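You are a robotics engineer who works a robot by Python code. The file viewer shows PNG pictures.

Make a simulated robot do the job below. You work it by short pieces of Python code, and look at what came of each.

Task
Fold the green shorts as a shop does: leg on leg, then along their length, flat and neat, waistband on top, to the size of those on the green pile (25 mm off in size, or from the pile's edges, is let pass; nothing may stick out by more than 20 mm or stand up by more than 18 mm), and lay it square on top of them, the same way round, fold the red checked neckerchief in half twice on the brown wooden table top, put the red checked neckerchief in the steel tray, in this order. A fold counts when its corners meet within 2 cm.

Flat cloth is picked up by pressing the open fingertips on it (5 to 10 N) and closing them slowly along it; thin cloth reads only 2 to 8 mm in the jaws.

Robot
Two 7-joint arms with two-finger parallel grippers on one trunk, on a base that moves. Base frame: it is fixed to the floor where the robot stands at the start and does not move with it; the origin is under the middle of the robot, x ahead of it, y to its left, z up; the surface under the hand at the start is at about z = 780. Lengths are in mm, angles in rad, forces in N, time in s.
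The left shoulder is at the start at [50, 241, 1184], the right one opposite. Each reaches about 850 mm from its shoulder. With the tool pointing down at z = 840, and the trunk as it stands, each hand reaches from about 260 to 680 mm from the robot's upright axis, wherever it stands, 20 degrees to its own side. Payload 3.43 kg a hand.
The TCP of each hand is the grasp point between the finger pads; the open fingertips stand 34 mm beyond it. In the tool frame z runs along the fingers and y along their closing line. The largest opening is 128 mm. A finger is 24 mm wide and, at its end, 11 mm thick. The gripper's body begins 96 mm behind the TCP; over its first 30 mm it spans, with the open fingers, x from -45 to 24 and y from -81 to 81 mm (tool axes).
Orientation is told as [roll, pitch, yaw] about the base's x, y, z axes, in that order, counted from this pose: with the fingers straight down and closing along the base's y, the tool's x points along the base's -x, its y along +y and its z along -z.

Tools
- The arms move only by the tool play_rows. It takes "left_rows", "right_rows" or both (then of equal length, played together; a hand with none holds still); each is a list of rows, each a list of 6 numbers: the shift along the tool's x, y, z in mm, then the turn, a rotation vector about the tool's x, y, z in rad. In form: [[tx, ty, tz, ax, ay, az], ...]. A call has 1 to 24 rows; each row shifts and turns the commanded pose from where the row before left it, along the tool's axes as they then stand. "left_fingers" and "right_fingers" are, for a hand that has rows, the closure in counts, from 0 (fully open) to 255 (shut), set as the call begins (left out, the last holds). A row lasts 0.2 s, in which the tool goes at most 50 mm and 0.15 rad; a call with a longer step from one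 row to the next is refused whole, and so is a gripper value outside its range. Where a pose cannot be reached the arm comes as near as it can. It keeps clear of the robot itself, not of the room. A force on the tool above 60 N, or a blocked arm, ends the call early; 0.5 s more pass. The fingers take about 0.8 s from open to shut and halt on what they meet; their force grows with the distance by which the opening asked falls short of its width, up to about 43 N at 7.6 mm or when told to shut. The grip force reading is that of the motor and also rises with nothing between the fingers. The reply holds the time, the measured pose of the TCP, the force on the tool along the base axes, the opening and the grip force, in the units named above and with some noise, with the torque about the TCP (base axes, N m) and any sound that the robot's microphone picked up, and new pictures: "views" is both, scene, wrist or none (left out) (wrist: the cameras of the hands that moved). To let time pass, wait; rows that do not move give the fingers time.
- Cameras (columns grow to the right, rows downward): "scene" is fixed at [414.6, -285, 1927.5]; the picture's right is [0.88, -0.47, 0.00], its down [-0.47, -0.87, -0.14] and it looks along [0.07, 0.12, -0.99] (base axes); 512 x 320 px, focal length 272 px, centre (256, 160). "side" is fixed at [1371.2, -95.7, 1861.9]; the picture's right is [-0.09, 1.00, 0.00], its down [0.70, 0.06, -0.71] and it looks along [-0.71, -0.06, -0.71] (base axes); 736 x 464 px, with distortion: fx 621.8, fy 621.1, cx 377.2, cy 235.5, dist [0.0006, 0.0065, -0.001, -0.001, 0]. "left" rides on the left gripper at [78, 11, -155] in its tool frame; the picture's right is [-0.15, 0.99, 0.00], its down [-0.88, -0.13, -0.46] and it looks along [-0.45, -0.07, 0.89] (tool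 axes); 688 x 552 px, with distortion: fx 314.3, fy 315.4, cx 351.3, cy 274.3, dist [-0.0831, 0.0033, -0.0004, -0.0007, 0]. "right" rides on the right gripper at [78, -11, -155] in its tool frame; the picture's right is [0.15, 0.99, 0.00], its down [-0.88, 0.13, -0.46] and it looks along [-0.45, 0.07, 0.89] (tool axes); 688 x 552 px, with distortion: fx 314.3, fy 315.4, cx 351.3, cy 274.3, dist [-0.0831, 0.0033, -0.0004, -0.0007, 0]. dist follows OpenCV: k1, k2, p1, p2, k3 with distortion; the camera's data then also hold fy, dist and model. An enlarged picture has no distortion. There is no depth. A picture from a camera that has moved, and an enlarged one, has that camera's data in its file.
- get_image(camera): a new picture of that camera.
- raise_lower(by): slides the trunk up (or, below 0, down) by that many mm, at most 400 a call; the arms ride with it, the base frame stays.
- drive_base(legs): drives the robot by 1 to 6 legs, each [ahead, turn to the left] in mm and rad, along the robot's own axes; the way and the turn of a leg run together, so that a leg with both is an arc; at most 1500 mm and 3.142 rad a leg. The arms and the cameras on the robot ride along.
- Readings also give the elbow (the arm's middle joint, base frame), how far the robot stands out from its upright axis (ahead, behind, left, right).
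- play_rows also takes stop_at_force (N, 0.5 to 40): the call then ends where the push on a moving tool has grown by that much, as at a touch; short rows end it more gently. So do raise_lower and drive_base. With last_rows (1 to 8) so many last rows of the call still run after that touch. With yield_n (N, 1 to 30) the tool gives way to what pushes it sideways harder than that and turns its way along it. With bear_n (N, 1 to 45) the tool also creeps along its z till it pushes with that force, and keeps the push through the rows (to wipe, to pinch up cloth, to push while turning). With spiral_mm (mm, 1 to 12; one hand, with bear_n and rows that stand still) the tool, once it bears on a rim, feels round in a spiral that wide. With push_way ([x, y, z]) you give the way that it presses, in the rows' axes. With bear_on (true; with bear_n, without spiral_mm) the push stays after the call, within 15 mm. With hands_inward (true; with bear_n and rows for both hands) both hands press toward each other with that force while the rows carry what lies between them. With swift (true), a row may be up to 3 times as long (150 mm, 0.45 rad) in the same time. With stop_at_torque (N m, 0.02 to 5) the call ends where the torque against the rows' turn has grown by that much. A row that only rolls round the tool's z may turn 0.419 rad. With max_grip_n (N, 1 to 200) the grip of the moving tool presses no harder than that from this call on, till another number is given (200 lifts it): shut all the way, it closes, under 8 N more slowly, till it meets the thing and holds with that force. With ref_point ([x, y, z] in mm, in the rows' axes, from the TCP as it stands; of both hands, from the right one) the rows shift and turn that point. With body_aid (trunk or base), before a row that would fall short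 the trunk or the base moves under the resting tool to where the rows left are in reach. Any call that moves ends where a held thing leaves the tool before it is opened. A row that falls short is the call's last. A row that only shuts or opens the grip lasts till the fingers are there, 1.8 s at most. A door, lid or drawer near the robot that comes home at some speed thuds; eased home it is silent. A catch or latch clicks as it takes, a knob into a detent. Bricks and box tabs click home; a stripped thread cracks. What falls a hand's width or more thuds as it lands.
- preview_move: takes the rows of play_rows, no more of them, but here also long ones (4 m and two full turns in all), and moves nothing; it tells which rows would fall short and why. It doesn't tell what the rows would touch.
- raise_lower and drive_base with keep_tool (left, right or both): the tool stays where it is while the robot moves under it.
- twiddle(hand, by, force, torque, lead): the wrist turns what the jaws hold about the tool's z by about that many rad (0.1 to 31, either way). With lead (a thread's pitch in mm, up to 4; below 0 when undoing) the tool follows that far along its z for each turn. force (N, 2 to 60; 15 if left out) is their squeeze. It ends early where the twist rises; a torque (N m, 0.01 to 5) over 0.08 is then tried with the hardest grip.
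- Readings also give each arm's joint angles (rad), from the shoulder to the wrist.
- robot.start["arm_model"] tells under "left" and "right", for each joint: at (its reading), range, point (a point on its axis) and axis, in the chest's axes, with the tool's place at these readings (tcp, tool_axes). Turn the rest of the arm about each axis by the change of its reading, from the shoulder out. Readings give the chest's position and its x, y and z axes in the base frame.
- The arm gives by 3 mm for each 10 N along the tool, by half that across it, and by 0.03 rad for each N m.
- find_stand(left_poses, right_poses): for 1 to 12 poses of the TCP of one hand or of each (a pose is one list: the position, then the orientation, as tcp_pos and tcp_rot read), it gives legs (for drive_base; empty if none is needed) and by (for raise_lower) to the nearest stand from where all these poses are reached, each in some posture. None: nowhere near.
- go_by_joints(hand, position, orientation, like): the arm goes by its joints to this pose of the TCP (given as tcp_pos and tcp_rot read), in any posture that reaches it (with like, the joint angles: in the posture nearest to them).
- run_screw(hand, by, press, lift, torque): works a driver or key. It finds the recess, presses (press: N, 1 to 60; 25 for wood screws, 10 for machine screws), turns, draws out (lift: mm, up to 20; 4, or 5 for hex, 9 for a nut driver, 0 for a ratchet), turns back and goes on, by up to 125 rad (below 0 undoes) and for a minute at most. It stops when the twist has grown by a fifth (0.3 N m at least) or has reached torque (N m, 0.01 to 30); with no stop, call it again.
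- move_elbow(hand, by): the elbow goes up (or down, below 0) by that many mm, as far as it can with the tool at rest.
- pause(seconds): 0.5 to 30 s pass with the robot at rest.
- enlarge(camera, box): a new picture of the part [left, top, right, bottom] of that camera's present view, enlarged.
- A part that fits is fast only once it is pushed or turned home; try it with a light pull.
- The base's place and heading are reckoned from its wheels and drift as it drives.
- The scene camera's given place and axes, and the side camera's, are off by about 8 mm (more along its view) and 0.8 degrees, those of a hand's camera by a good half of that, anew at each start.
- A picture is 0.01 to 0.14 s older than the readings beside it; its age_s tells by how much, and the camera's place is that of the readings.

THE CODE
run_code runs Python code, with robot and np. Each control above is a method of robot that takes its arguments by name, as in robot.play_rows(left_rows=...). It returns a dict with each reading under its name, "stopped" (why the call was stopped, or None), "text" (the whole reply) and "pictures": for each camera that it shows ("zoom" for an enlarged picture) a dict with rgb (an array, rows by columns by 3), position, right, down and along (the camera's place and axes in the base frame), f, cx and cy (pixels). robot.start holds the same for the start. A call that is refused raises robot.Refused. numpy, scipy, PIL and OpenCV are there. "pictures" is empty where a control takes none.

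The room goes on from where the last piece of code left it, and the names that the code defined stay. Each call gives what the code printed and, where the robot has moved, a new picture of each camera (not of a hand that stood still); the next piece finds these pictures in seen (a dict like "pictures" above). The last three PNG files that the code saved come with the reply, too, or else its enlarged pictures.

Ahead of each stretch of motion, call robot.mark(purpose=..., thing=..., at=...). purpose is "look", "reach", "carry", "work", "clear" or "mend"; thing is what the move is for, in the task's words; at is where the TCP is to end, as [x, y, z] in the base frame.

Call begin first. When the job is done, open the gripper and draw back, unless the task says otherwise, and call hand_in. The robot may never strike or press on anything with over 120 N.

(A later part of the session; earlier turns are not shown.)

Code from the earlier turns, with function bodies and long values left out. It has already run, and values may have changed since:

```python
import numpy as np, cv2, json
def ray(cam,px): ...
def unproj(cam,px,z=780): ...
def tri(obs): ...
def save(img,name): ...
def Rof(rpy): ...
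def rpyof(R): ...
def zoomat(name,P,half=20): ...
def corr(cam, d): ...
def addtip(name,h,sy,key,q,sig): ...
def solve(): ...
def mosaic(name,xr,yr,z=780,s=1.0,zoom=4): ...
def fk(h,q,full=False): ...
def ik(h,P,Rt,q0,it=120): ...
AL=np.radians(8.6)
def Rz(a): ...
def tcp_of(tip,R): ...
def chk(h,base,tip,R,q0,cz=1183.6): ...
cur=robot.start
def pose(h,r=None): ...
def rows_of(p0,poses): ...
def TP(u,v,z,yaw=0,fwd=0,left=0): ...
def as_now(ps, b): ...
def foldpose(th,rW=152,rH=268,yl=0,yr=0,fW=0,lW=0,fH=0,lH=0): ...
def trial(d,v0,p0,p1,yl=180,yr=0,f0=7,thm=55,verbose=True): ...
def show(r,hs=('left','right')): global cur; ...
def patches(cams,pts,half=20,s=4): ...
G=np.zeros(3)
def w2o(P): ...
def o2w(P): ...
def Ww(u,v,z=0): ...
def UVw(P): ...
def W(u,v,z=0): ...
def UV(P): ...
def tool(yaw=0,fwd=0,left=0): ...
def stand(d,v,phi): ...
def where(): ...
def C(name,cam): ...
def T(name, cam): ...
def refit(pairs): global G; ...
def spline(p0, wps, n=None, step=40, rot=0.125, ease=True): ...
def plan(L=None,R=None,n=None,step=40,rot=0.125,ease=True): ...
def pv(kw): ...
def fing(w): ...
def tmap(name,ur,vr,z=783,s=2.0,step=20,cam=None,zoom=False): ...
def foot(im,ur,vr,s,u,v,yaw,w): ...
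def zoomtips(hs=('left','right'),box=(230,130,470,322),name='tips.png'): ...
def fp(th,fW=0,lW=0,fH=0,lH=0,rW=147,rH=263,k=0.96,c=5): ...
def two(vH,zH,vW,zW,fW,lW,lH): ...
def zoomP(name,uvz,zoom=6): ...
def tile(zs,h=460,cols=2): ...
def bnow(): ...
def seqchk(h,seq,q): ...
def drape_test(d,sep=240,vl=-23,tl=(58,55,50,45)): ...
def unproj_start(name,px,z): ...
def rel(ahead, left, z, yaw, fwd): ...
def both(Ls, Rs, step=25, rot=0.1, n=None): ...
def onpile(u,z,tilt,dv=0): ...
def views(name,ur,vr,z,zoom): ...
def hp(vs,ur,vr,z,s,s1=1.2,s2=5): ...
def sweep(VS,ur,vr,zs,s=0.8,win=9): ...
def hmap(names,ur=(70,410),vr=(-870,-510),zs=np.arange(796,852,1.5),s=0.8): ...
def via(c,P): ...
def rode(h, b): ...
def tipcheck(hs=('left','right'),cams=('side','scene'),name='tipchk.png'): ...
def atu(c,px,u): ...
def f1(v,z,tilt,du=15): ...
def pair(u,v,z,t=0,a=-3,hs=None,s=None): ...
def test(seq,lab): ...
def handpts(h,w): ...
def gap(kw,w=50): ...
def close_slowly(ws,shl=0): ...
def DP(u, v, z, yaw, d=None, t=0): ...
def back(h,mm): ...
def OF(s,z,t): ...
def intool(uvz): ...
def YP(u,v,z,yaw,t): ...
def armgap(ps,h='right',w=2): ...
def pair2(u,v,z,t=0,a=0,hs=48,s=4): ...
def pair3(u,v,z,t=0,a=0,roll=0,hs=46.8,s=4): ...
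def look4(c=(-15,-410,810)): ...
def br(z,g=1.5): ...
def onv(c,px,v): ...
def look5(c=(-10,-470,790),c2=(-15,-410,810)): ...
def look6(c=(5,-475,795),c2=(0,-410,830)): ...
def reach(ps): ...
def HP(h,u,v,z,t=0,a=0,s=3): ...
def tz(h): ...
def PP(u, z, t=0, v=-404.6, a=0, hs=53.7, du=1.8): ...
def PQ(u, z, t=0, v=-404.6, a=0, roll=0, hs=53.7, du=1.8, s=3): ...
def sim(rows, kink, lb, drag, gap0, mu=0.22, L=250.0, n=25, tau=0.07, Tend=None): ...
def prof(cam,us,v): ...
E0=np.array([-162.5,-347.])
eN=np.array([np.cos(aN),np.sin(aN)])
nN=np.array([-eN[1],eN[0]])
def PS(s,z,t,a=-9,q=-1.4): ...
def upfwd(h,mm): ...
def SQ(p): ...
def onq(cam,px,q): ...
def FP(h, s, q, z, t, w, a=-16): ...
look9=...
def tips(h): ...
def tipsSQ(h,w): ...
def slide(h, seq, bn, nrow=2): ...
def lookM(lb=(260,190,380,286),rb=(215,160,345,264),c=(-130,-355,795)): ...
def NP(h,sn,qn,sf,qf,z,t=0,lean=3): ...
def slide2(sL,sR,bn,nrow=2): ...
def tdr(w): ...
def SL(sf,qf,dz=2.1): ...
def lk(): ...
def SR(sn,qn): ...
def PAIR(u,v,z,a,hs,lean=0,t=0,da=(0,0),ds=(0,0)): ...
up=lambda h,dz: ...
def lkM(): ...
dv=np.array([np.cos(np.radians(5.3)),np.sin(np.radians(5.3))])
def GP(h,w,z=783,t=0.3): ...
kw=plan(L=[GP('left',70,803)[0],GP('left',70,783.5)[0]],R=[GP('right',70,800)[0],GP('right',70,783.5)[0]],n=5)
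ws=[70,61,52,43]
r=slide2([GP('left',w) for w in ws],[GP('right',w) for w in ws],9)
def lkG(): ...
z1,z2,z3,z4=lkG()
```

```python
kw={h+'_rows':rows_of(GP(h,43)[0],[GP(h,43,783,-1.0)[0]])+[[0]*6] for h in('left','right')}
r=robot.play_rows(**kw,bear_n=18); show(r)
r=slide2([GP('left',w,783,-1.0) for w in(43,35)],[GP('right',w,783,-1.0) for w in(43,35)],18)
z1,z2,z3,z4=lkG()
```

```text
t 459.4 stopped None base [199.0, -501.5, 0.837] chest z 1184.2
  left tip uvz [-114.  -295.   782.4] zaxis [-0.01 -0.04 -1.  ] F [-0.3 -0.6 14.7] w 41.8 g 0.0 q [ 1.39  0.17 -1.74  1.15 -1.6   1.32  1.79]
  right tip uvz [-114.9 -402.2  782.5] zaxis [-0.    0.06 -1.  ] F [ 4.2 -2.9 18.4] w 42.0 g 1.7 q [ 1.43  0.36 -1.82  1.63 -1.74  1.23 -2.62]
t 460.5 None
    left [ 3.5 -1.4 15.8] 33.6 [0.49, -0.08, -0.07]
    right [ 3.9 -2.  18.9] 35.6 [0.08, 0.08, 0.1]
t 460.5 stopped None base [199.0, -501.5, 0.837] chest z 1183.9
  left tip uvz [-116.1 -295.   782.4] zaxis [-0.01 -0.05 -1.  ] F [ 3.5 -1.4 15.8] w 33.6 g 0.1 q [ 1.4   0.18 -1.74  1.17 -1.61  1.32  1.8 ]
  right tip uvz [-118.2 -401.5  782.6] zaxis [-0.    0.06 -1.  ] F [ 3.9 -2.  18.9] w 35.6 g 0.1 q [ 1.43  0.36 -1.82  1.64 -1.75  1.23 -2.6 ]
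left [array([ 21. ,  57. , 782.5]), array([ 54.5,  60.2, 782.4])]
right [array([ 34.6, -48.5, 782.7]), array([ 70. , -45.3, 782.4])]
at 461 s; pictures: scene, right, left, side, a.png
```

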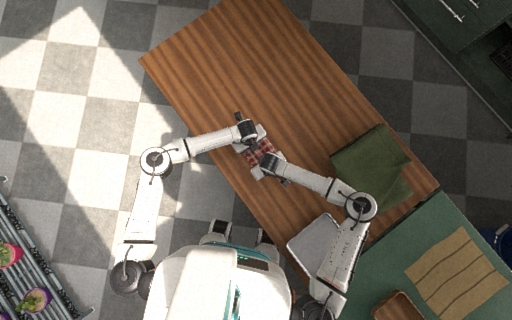

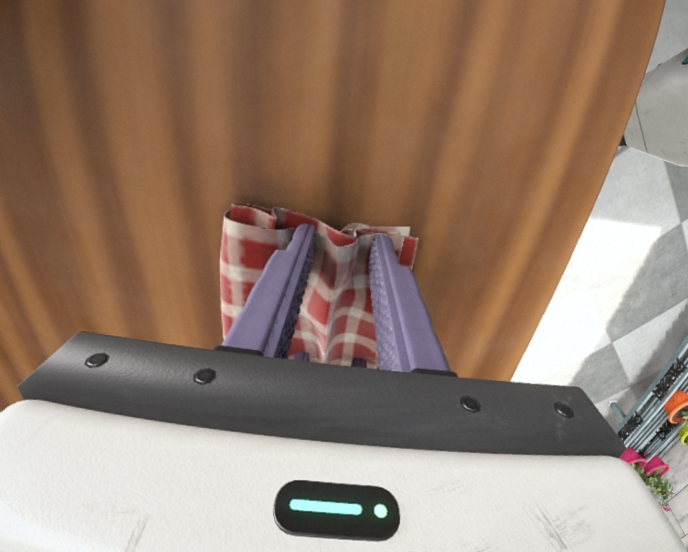

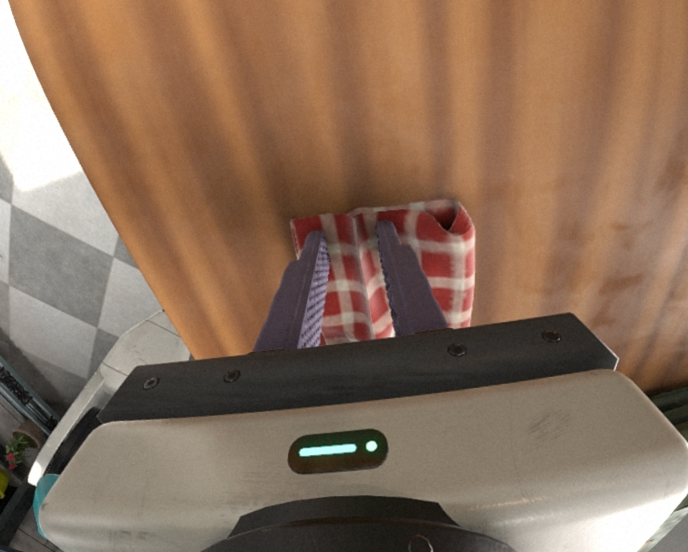

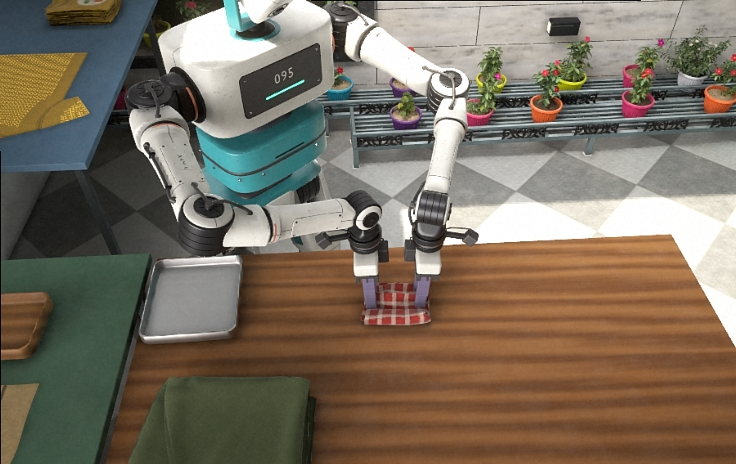

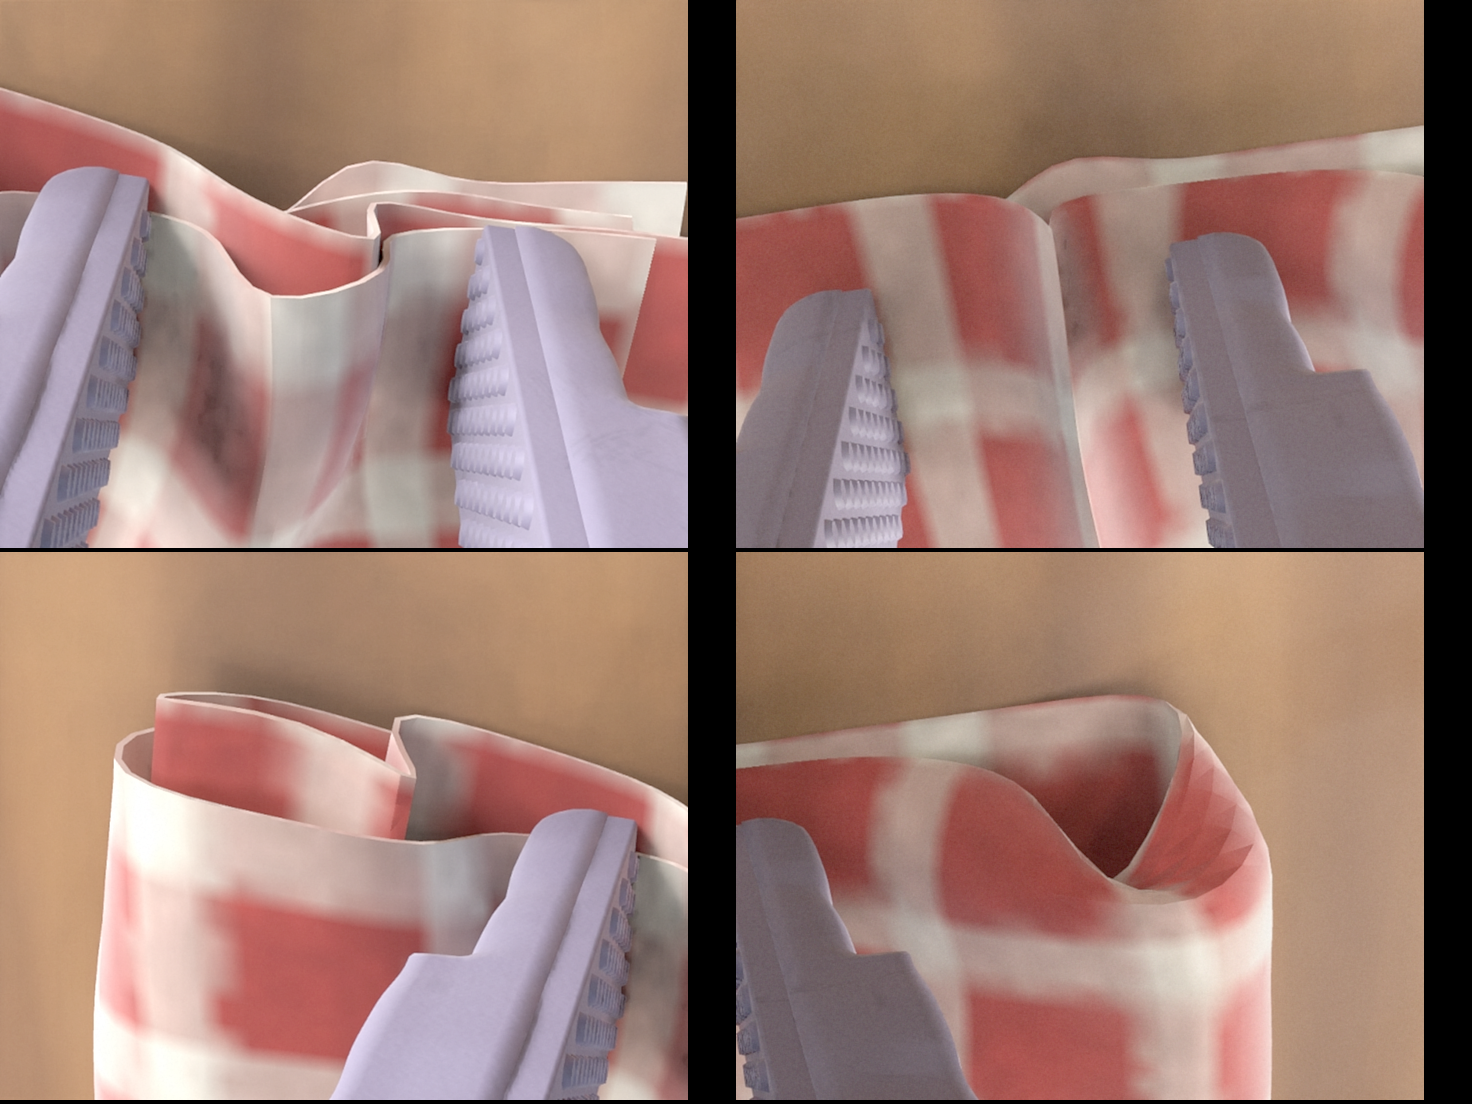

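```python
ws=[35,27,19,11]
r=slide2([GP('left',w,783,-1.0) for w in ws],[GP('right',w,783,-1.0) for w in ws],16)
kw={h+'_rows':rows_of(GP(h,11,783,-1.0)[0],[GP(h,7,783,-1.0)[0],GP(h,5,783,-1.0)[0]])+[[0]*6]*2 for h in('left','right')}
r=robot.play_rows(**kw,left_fingers=255,right_fingers=255,bear_n=10); show(r)
for h in('left','right'): print(tipsSQ(h,r[h+'_width']))
zs=look9((250,170,450,330),(250,170,450,330),(-120,-355,795),7)
```

```text
t 461.5 None
    left [ 4.  -2.1 15.3] 25.8 [0.7, 0.09, -0.14]
    right [ 7.  -0.7 16.3] 25.8 [0.17, 0.25, 0.15]
t 462.7 None
    left [ 1.9 -2.2 14.3] 17.2 [0.37, -0.11, -0.16]
    right [ 5.7 -0.6 13.6] 18.4 [0.21, 0.24, 0.1]
t 463.9 None
    left [ 2.7 -1.4 16.3] 10.4 [0.49, -0.11, -0.05]
    right [ 8.2 -0.1 16.9] 10.4 [0.2, 0.45, 0.05]
t 463.9 stopped None base [199.0, -501.5, 0.837] chest z 1183.9
  left tip uvz [-128.  -294.6  782.4] zaxis [-0.01 -0.05 -1.  ] F [ 2.7 -1.4 16.3] w 10.4 g 1.7 q [ 1.4   0.23 -1.74  1.23 -1.61  1.32  1.81]
  right tip uvz [-129.  -400.3  782.6] zaxis [-0.    0.07 -1.  ] F [ 8.2 -0.1 16.9] w 10.4 g 5.6 q [ 1.43  0.34 -1.82  1.66 -1.76  1.23 -2.57]
left [array([ 20.8,  56.7, 782.5]), array([ 31.1,  57.6, 782.4])]
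right [array([ 36.2, -47.9, 782.6]), array([ 46.6, -46.9, 782.5])]
t 465.1 stopped None base [199.0, -501.5, 0.837] chest z 1183.8
  left tip uvz [-133.1 -294.4  782.6] zaxis [-0.02 -0.05 -1.  ] F [ 1.  -2.   9.9] w 4.4 g 7.8 q [ 1.4   0.24 -1.74  1.26 -1.61  1.32  1.83]
  right tip uvz [-133.2 -400.6  782.6] zaxis [-0.01  0.06 -1.  ] F [ 4.8  0.  11.4] w 3.6 g 43.2 q [ 1.43  0.34 -1.82  1.67 -1.76  1.23 -2.56]
[array([ 18.6,  56.4, 782.7]), array([ 22.9,  56.8, 782.6])]
[array([ 35.5, -48.6, 782.6]), array([ 39.1, -48.2, 782.5])]
at 465 s; pictures: scene, right, left, side, now.png
```

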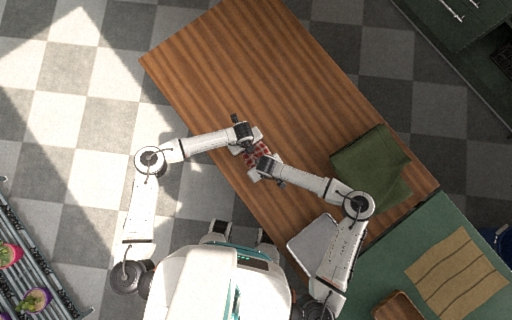

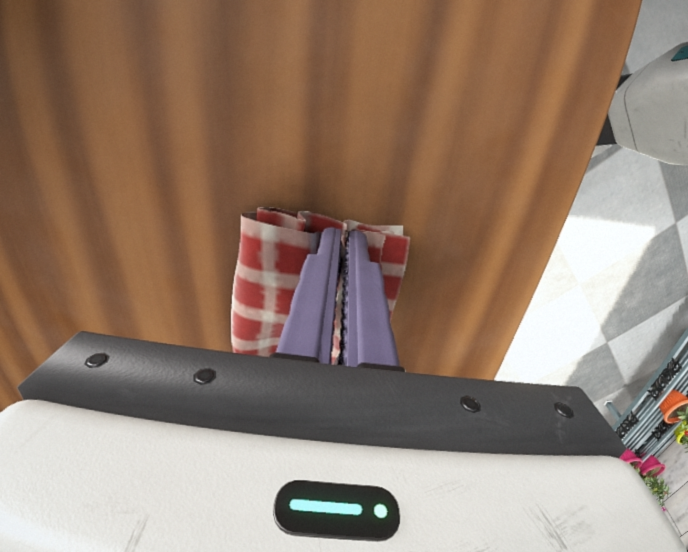

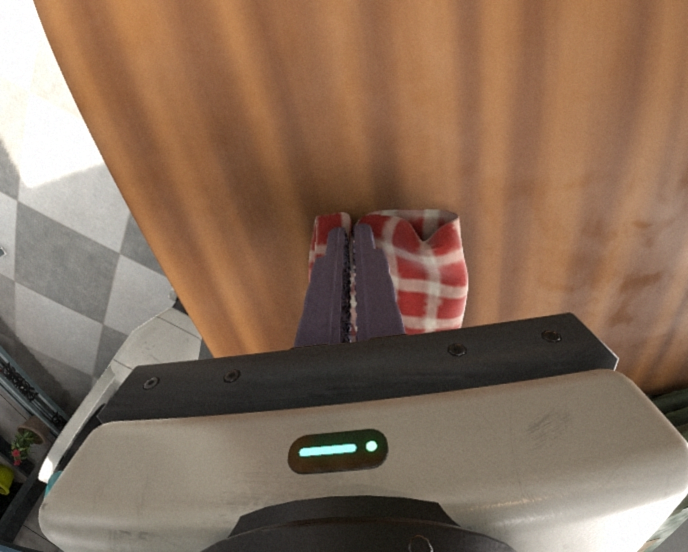

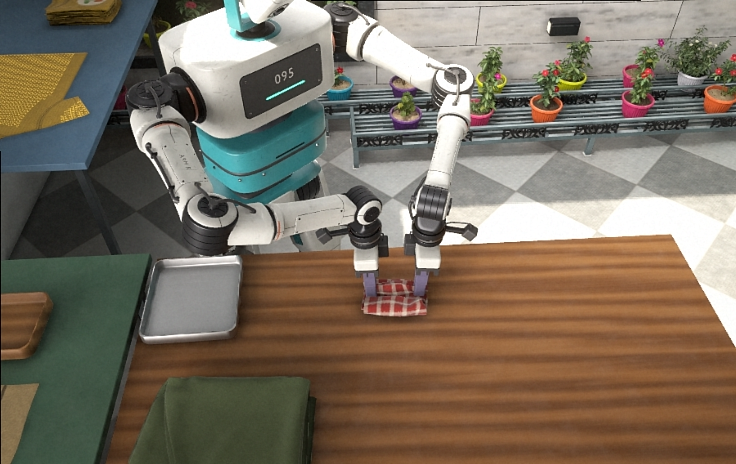

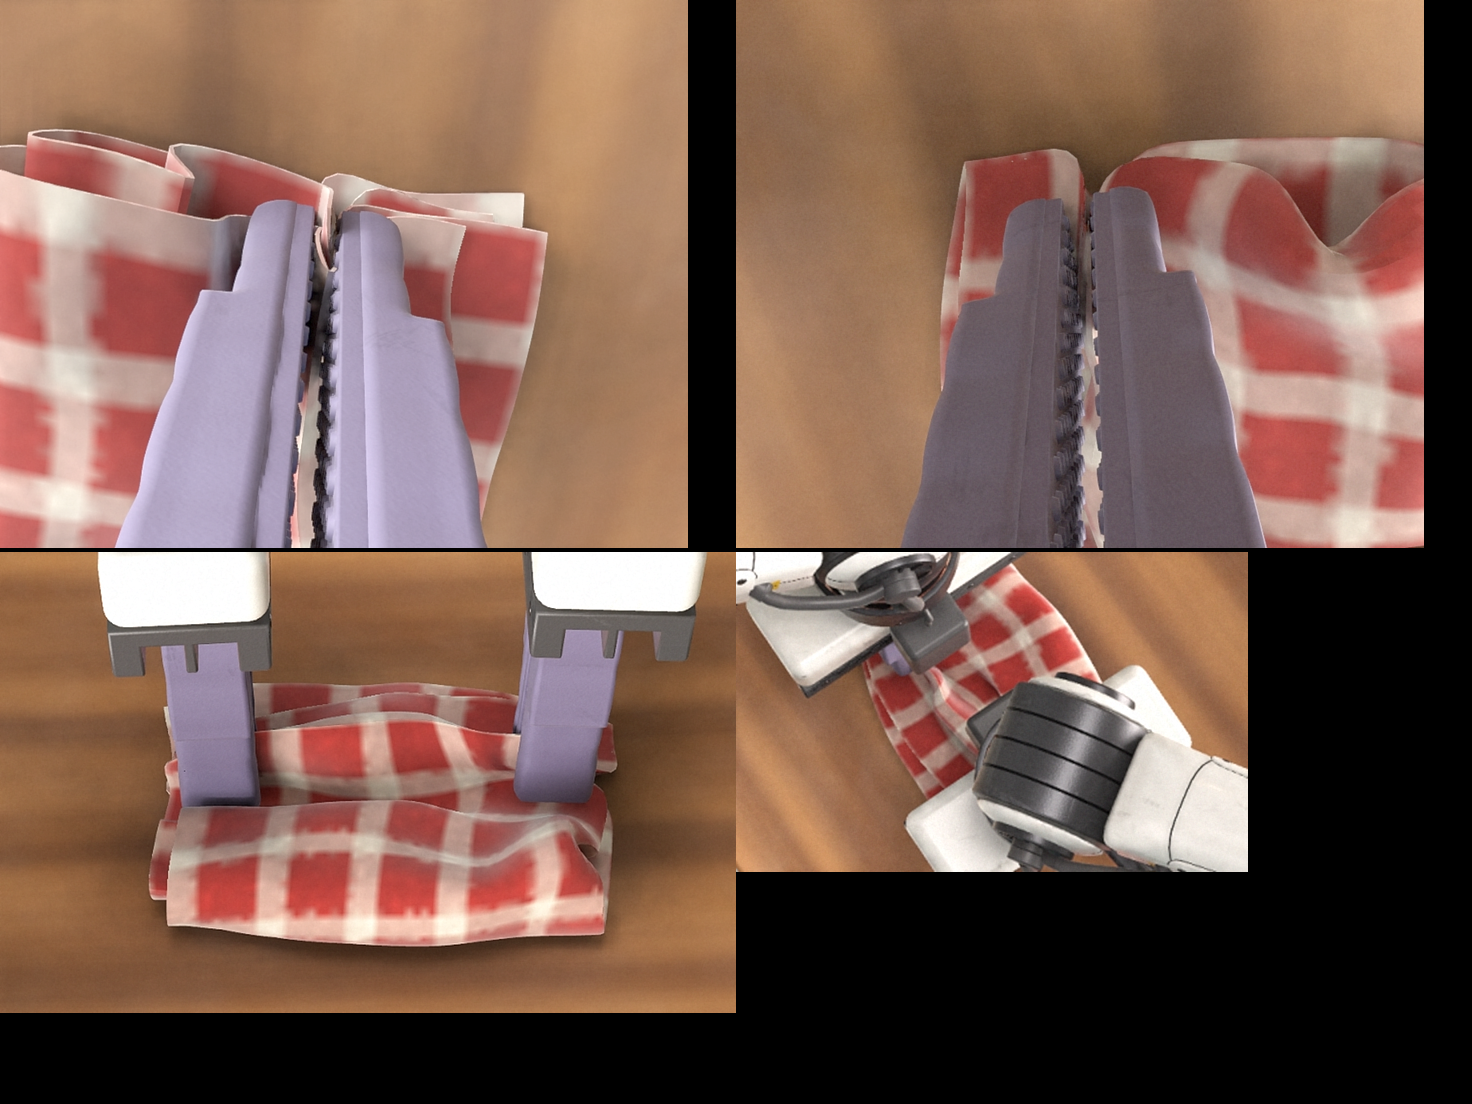

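```python
G0={h:pose(h) for h in('left','right')}
C0=W(*(E0+79*eN+8*nN),782.6); A0=Rz(AL+G[2]+np.radians(-4.5))
REL={h:(A0.T@(G0[h][0]-C0),A0.T@G0[h][1]) for h in G0}
def CP(u,v,z,a):
    A=Rz(AL+G[2]+np.radians(a)); C=W(u,v,z); return [(C+A@REL[h][0],A@REL[h][1]) for h in('left','right')]
c0=E0+79*eN+8*nN; print(c0)
ps=CP(c0[0]-3,c0[1]-2,830,-4.5)
robot.mark(purpose='carry',thing='red checked neckerchief',at=[float(x) for x in ps[1][0].round(0)])
kw=both([ps[0]],[ps[1]],n=5)
r=robot.play_rows(**kw); show(r)
zs=look9((250,170,450,330),(250,170,450,330),(-120,-355,810),7)
```

```text
[ -83.22 -351.46]
t 466.6 stopped None base [199.0, -501.5, 0.837] chest z 1183.8
  left tip uvz [-137.4 -296.2  823.9] zaxis [-0.02 -0.05 -1.  ] F [1.  0.3 1.3] w 2.6 g 43.2 q [ 1.47  0.27 -1.71  1.34 -1.57  1.39  1.87]
  right tip uvz [-137.2 -403.9  824.7] zaxis [-0.02  0.06 -1.  ] F [ 0.6  0.  -1.9] w 3.6 g 43.1 q [ 1.5   0.36 -1.77  1.73 -1.69  1.3  -2.55]
at 467 s; pictures: scene, right, left, side, now.png
```

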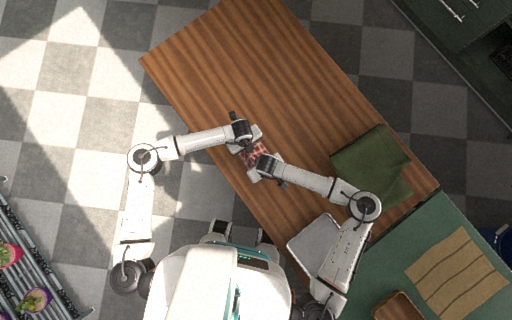

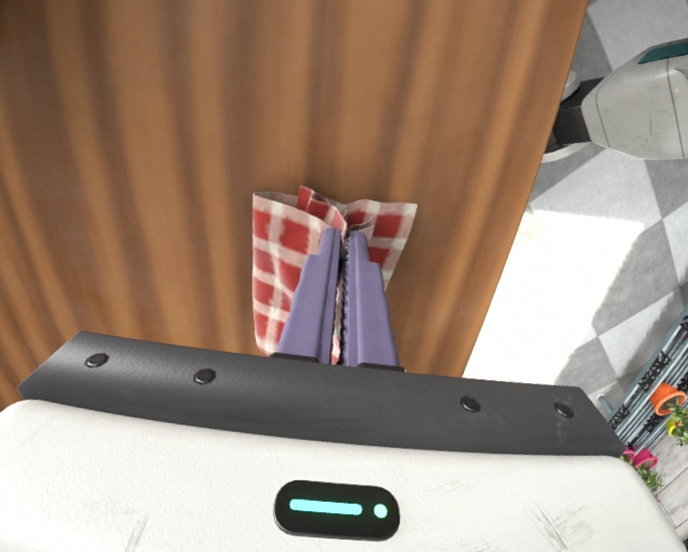

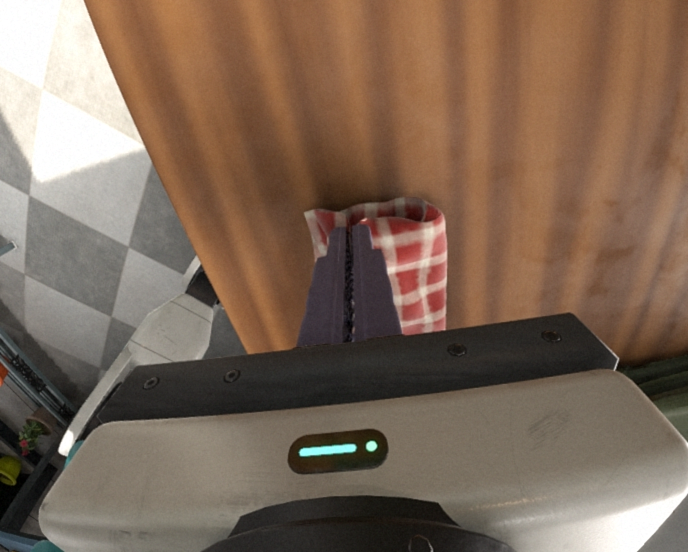

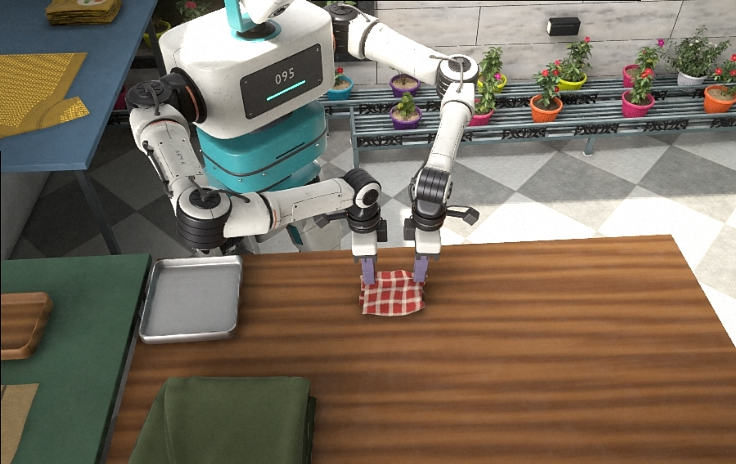

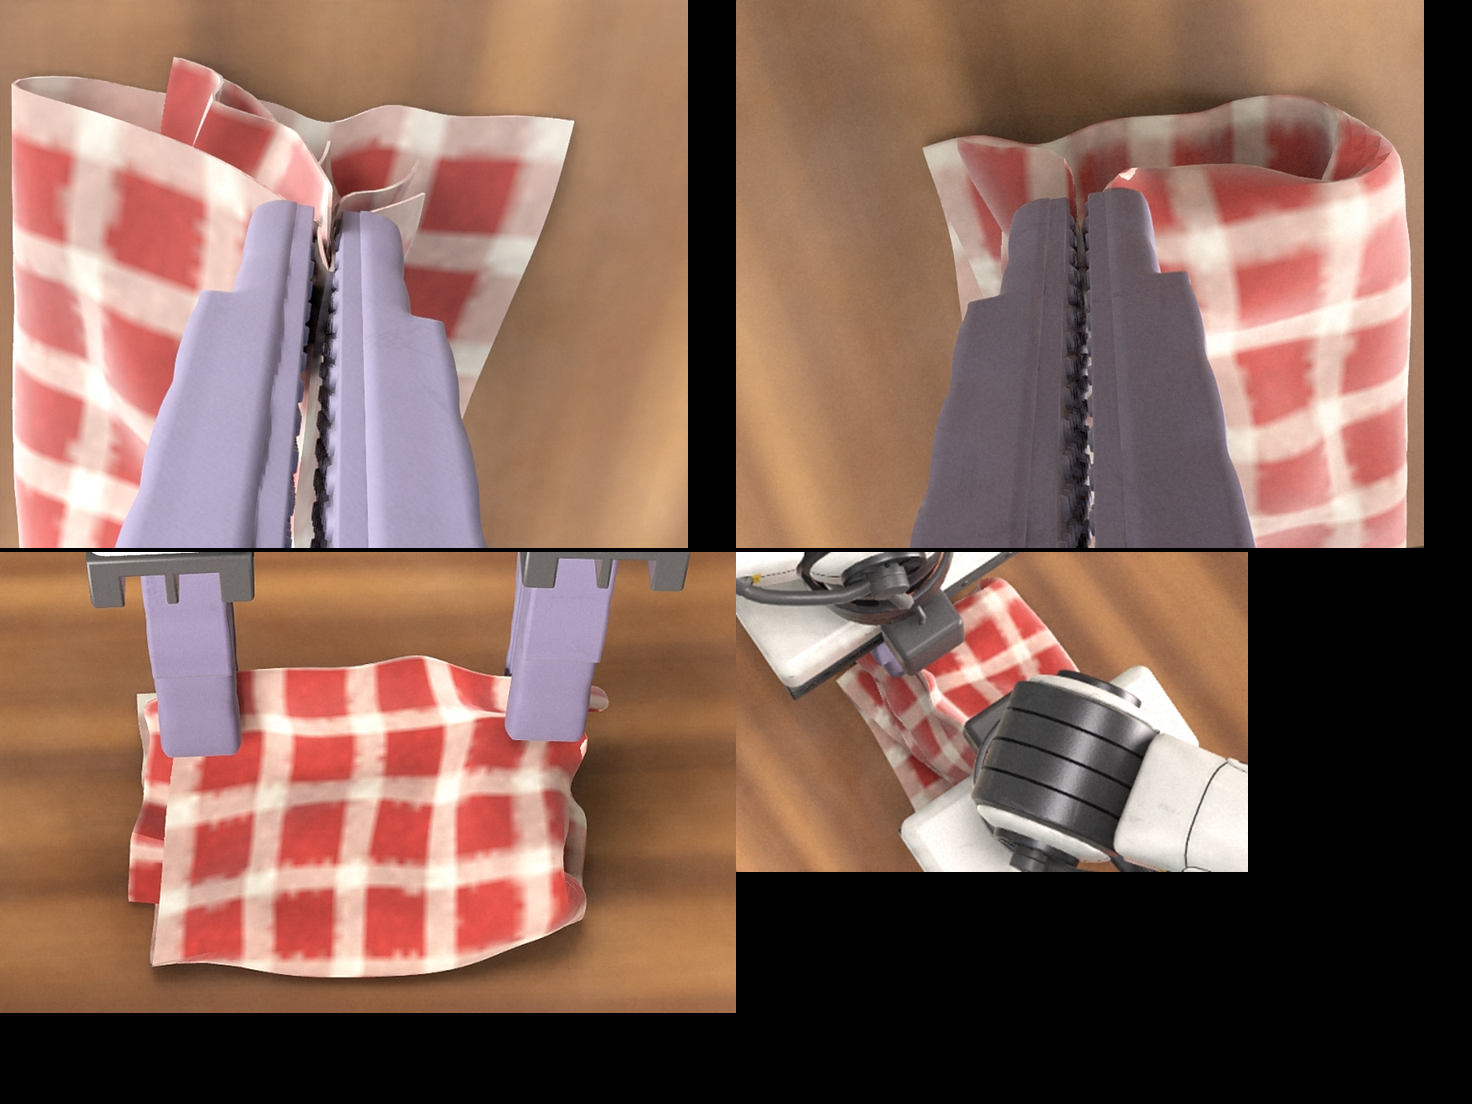

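```python
z1=T('right',robot.enlarge(camera='right',box=[320,180,430,268])['pictures']['zoom'])
z2=T('left',robot.enlarge(camera='left',box=[285,185,395,273])['pictures']['zoom'])
z3=zoomP('scene',(-150,-310,800),16); z4=zoomP('side',(-135,-410,805),16)
save(tile([br(z1,1.6),br(z2,1.7),br(z3,1.5),br(z4,1.4)]),'a.png')
print('NL',SQ(unproj(zs[0],(574,121),780.5)),'Mn',SQ(unproj(zs[1],(923-736,147),780.5)))
for h in('left','right'): print(tipsSQ(h,cur[h+'_width']))
for n,px in dict(FR=(417,160),FL=(425,193),NR=(328,141)).items(): print(n,[SQ(unproj(zs[0],px,z)) for z in(785,792,800,808)])
print('Mf',[SQ(unproj(zs[1],(958-736,141),z)) for z in(785,792,800,808)])
```

```text
NL [-16.  -77.5 780.5] Mn [-19.9  60.6 780.5]
[array([ 15.5,  54. , 823.9]), array([ 18.1,  54.2, 823.8])]
[array([ 32.1, -52.4, 824.7]), array([ 35.7, -52.1, 824.6])]
FR [array([ 15.6, -62.5, 785. ]), array([ 16.7, -64.8, 792. ]), array([ 18. , -67.5, 800. ]), array([ 19.3, -70.1, 808. ])]
FL [array([ 11.8, -55.6, 785. ]), array([ 13.1, -58.1, 792. ]), array([ 14.5, -61. , 800. ]), array([ 16. , -63.9, 808. ])]
NR [array([ 35.3, -62.1, 785. ]), array([ 35.8, -64.4, 792. ]), array([ 36.4, -67.1, 800. ]), array([ 37. , -69.8, 808. ])]
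Mf [array([-11. ,  63.2, 785. ]), array([-10. ,  65.6, 792. ]), array([ -8.8,  68.3, 800. ]), array([ -7.6,  71.1, 808. ])]
at 467 s; pictures: a.png
```

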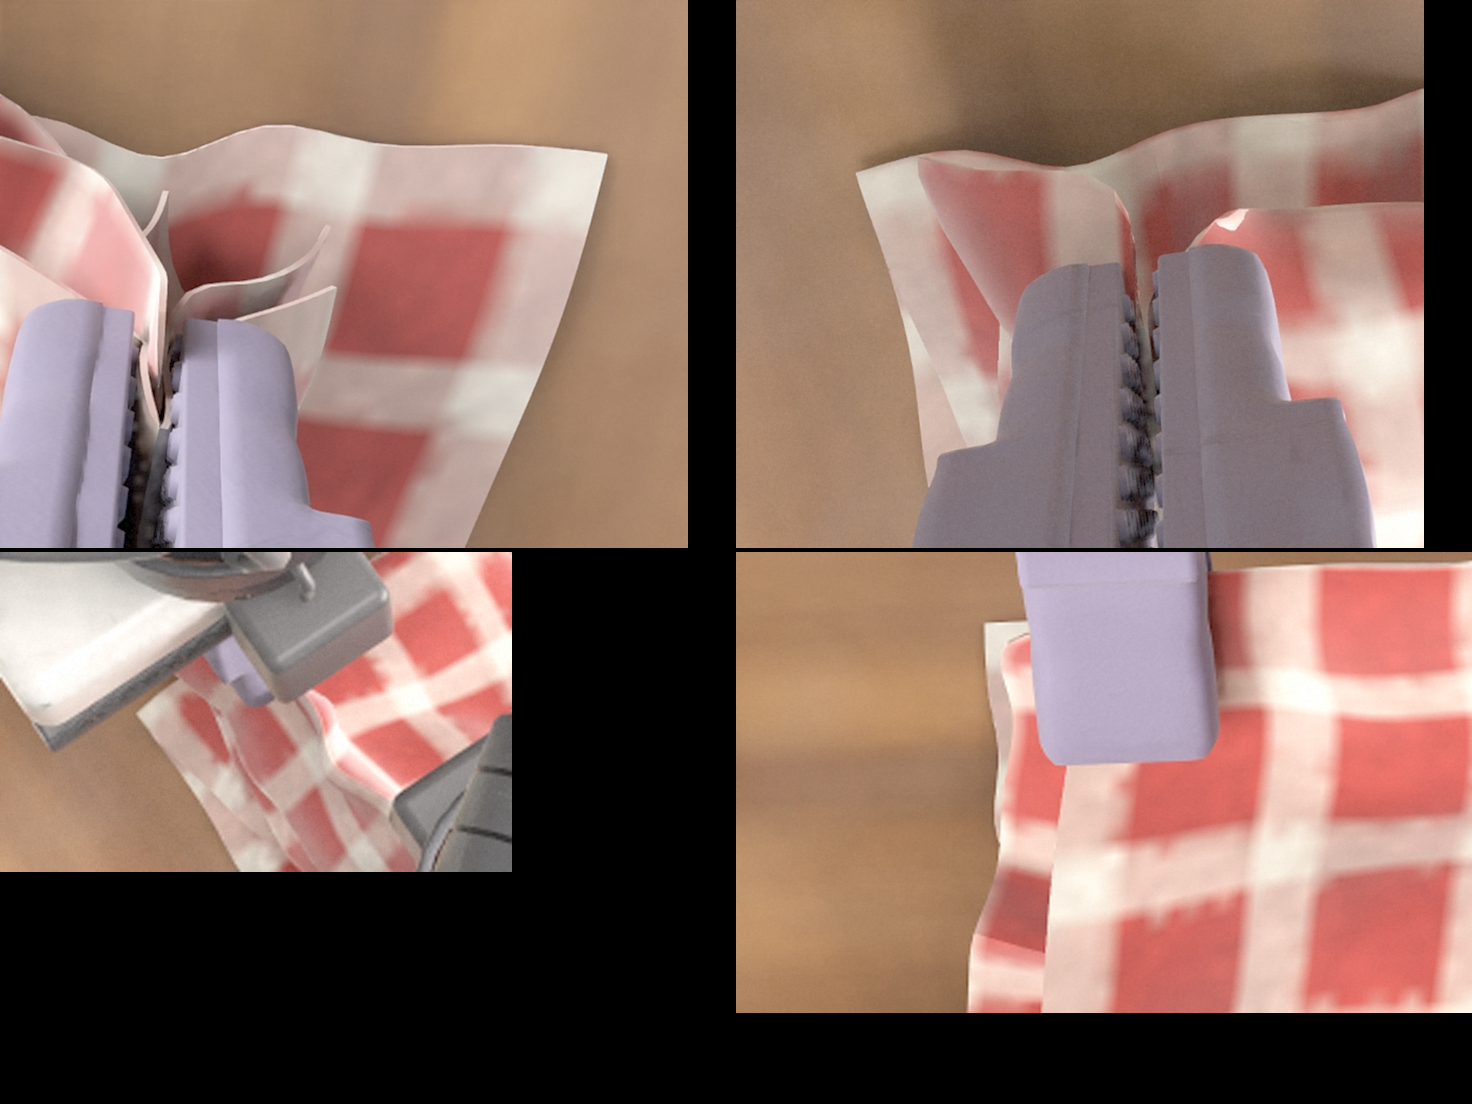

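```python
print('Mn',SQ(tri([(z2,(857-736,174)),(z3,(138,160))])),'Mf',SQ(tri([(z2,(920-736,160)),(z3,(175,120))])))
print('NL',SQ(tri([(z1,(607,155)),(z4,(985-736,623-552))])))
def TP(ds,dq,z,t):
    out=[]
    for h,n in(('left',np.array([15.5,54.0])),('right',np.array([32.1,-52.4]))):
        n=n+dv*ds+np.array([-dv[1],dv[0]])*dq; f=n+dv*3.2
        out.append(NP(h,n[0],n[1],f[0],f[1],z,t,3)[0])
    return out
way=[TP(-12,-3,820,-14),TP(-13,-4,809,-20),TP(-7,-4.5,799,-17),TP(0,-5,790,-9),TP(5,-5,784.5,0)]
kw=both([w[0] for w in way],[w[1] for w in way],n=12); print(pv(kw),gap(kw,4))
```

```text
Mn [-19.5  60.5 781. ] Mf [ -8.   64.4 790.1]
NL [-13.7 -79.9 784. ]
preview 12 rows 4.7 0.091 every row is in reach
True [30. 30. 29. 29. 30. 30. 30. 29. 29. 29. 29. 29.]
at 467 s; pictures: scene, side
```

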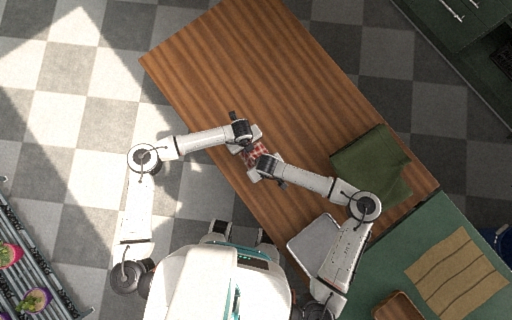

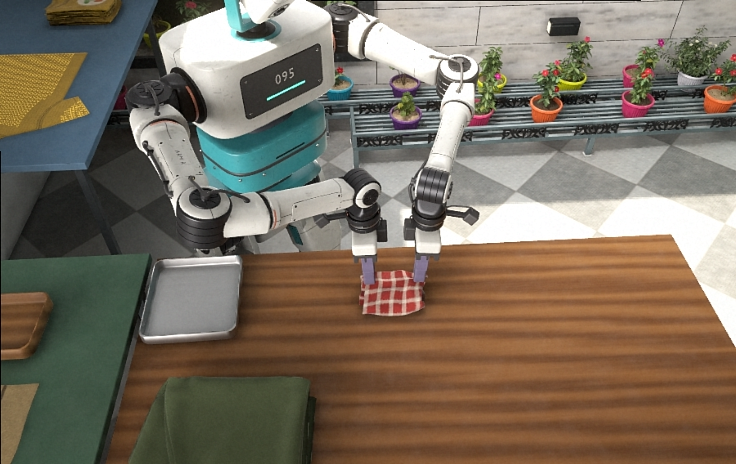

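```python
def TP(ds,dq,z,t):
    out=[]
    for h,n,d_,t_ in(('left',np.array([15.5,54.0]),ds[0],t[0]),('right',np.array([32.1,-52.4]),ds[1],t[1])):
        n=n+dv*d_+np.array([-dv[1],dv[0]])*dq; f=n+dv*3.2
        out.append(NP(h,n[0],n[1],f[0],f[1],z,t_,3)[0])
    return out
way=[TP((-8,-14),-3,821,(-4,-13)),TP((-10,-19),-5,813,(-5,-20))]
kw=both([w[0] for w in way],[w[1] for w in way],n=5); print(pv(kw),gap(kw,4))
robot.mark(purpose='mend',thing='red checked neckerchief',at=[float(x) for x in TP((6,-3),-5,784.5,(0,0))[1][0].round(0)])
r=robot.play_rows(**kw); show(r)
zs=look9((270,170,470,330),(250,170,450,330),(-130,-355,805),7)
```

```text
preview 5 rows 4.3 0.093 every row is in reach
True [30. 29. 30. 29. 29.]
t 468.3 stopped None base [199.0, -501.5, 0.837] chest z 1183.8
  left tip uvz [-146.9 -299.8  812.8] zaxis [-0.09 -0.04 -1.  ] F [-1.2  0.7  1.8] w 2.6 g 43.2 q [ 1.45  0.23 -1.73  1.29 -1.56  1.43  1.85]
  right tip uvz [-156.7 -407.1  812.2] zaxis [-0.33  0.08 -0.94] F [ 2.3 -1.2  0.9] w 3.6 g 43.6 q [ 1.36  0.46 -1.67  1.6  -1.45  1.22 -2.84]
at 468 s; pictures: scene, right, left, side, now.png
```

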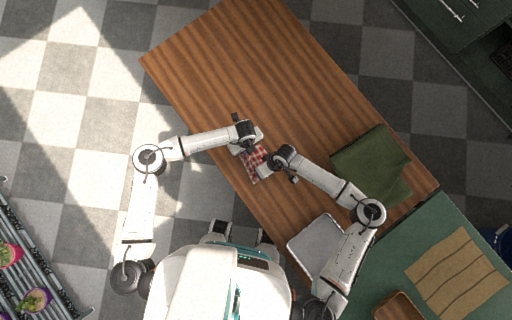

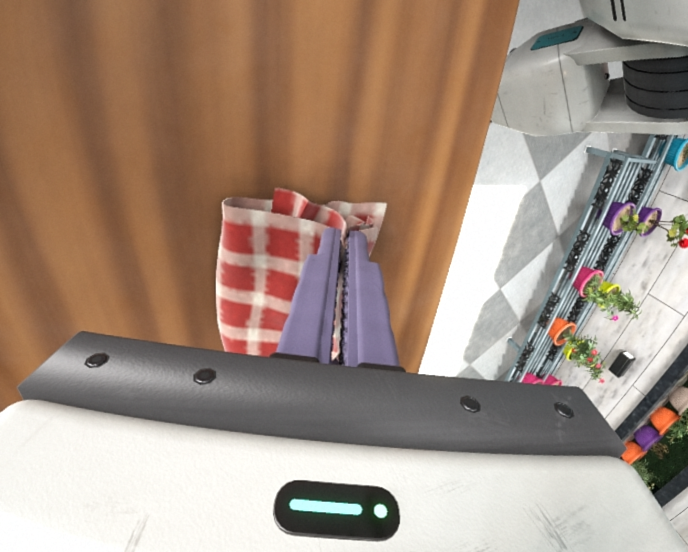

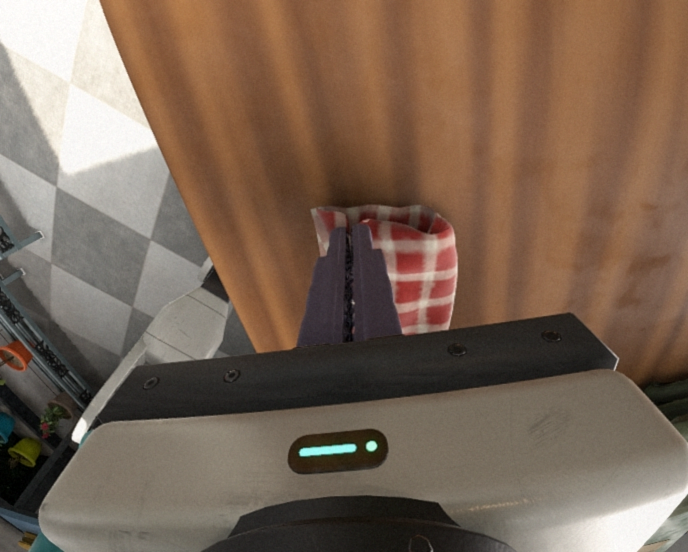

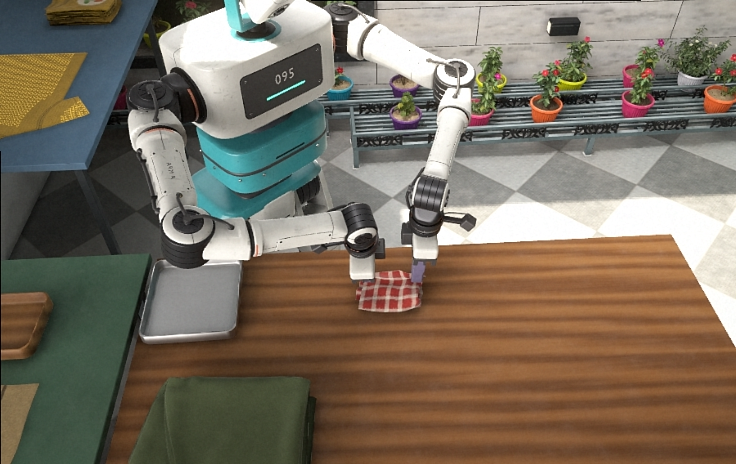

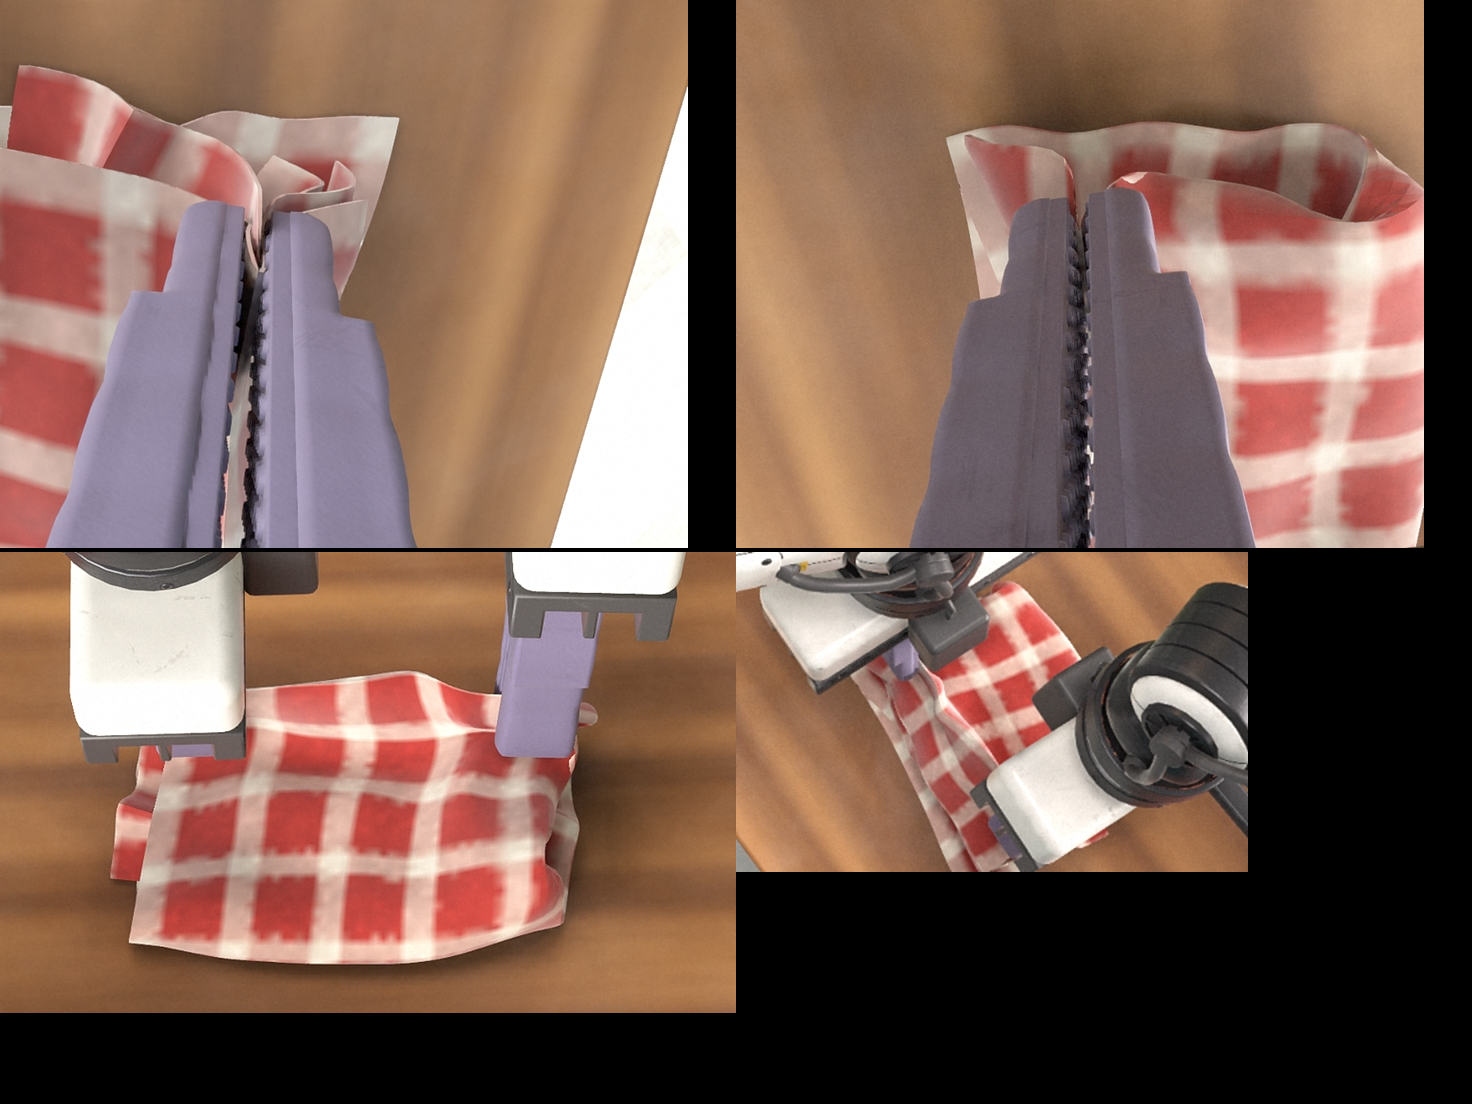

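```python
def lkT():
    z1=T('right',robot.enlarge(camera='right',box=[320,185,410,257])['pictures']['zoom'])
    z2=T('left',robot.enlarge(camera='left',box=[290,190,380,262])['pictures']['zoom'])
    z3=zoomP('scene',(-170,-360,800),10); z4=zoomP('side',(-135,-360,800),7)
    save(tile([br(z1,1.6),br(z2,1.7),br(z3,1.5),br(z4,1.4)]),'a.png'); return z1,z2,z3,z4
z1,z2,z3,z4=lkT()
for n,px in dict(NL=(399,118),NR=(273,156),k=(325,185),FR=(338,161),FL=(367,199)).items(): print(n,[SQ(unproj(zs[0],px,z)) for z in(781,788,795,802)])
print(tipsSQ('right',3.6),tipsSQ('left',2.6))
```

```text
NL [array([-24.1, -80.8, 781. ]), array([-20.1, -82.8, 788. ]), array([-16.1, -84.7, 795. ]), array([-12.1, -86.7, 802. ])]
NR [array([  2.6, -69. , 781. ]), array([  5.6, -71.4, 788. ]), array([  8.7, -73.8, 795. ]), array([ 11.8, -76.1, 802. ])]
k [array([-11.1, -63.9, 781. ]), array([ -7.6, -66.4, 788. ]), array([ -4., -69., 795.]), array([ -0.5, -71.6, 802. ])]
FR [array([-12.6, -69.6, 781. ]), array([ -9., -72., 788.]), array([ -5.4, -74.3, 795. ]), array([ -1.8, -76.7, 802. ])]
FL [array([-22.2, -61.7, 781. ]), array([-18.2, -64.3, 788. ]), array([-14.3, -67. , 795. ]), array([-10.4, -69.6, 802. ])]
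[array([ 13.4, -58.6, 812.8]), array([ 16.8, -58.3, 811.6])] [array([  6.8,  48.9, 812.9]), array([  9.3,  49.1, 812.7])]
at 468 s; pictures: a.png
```

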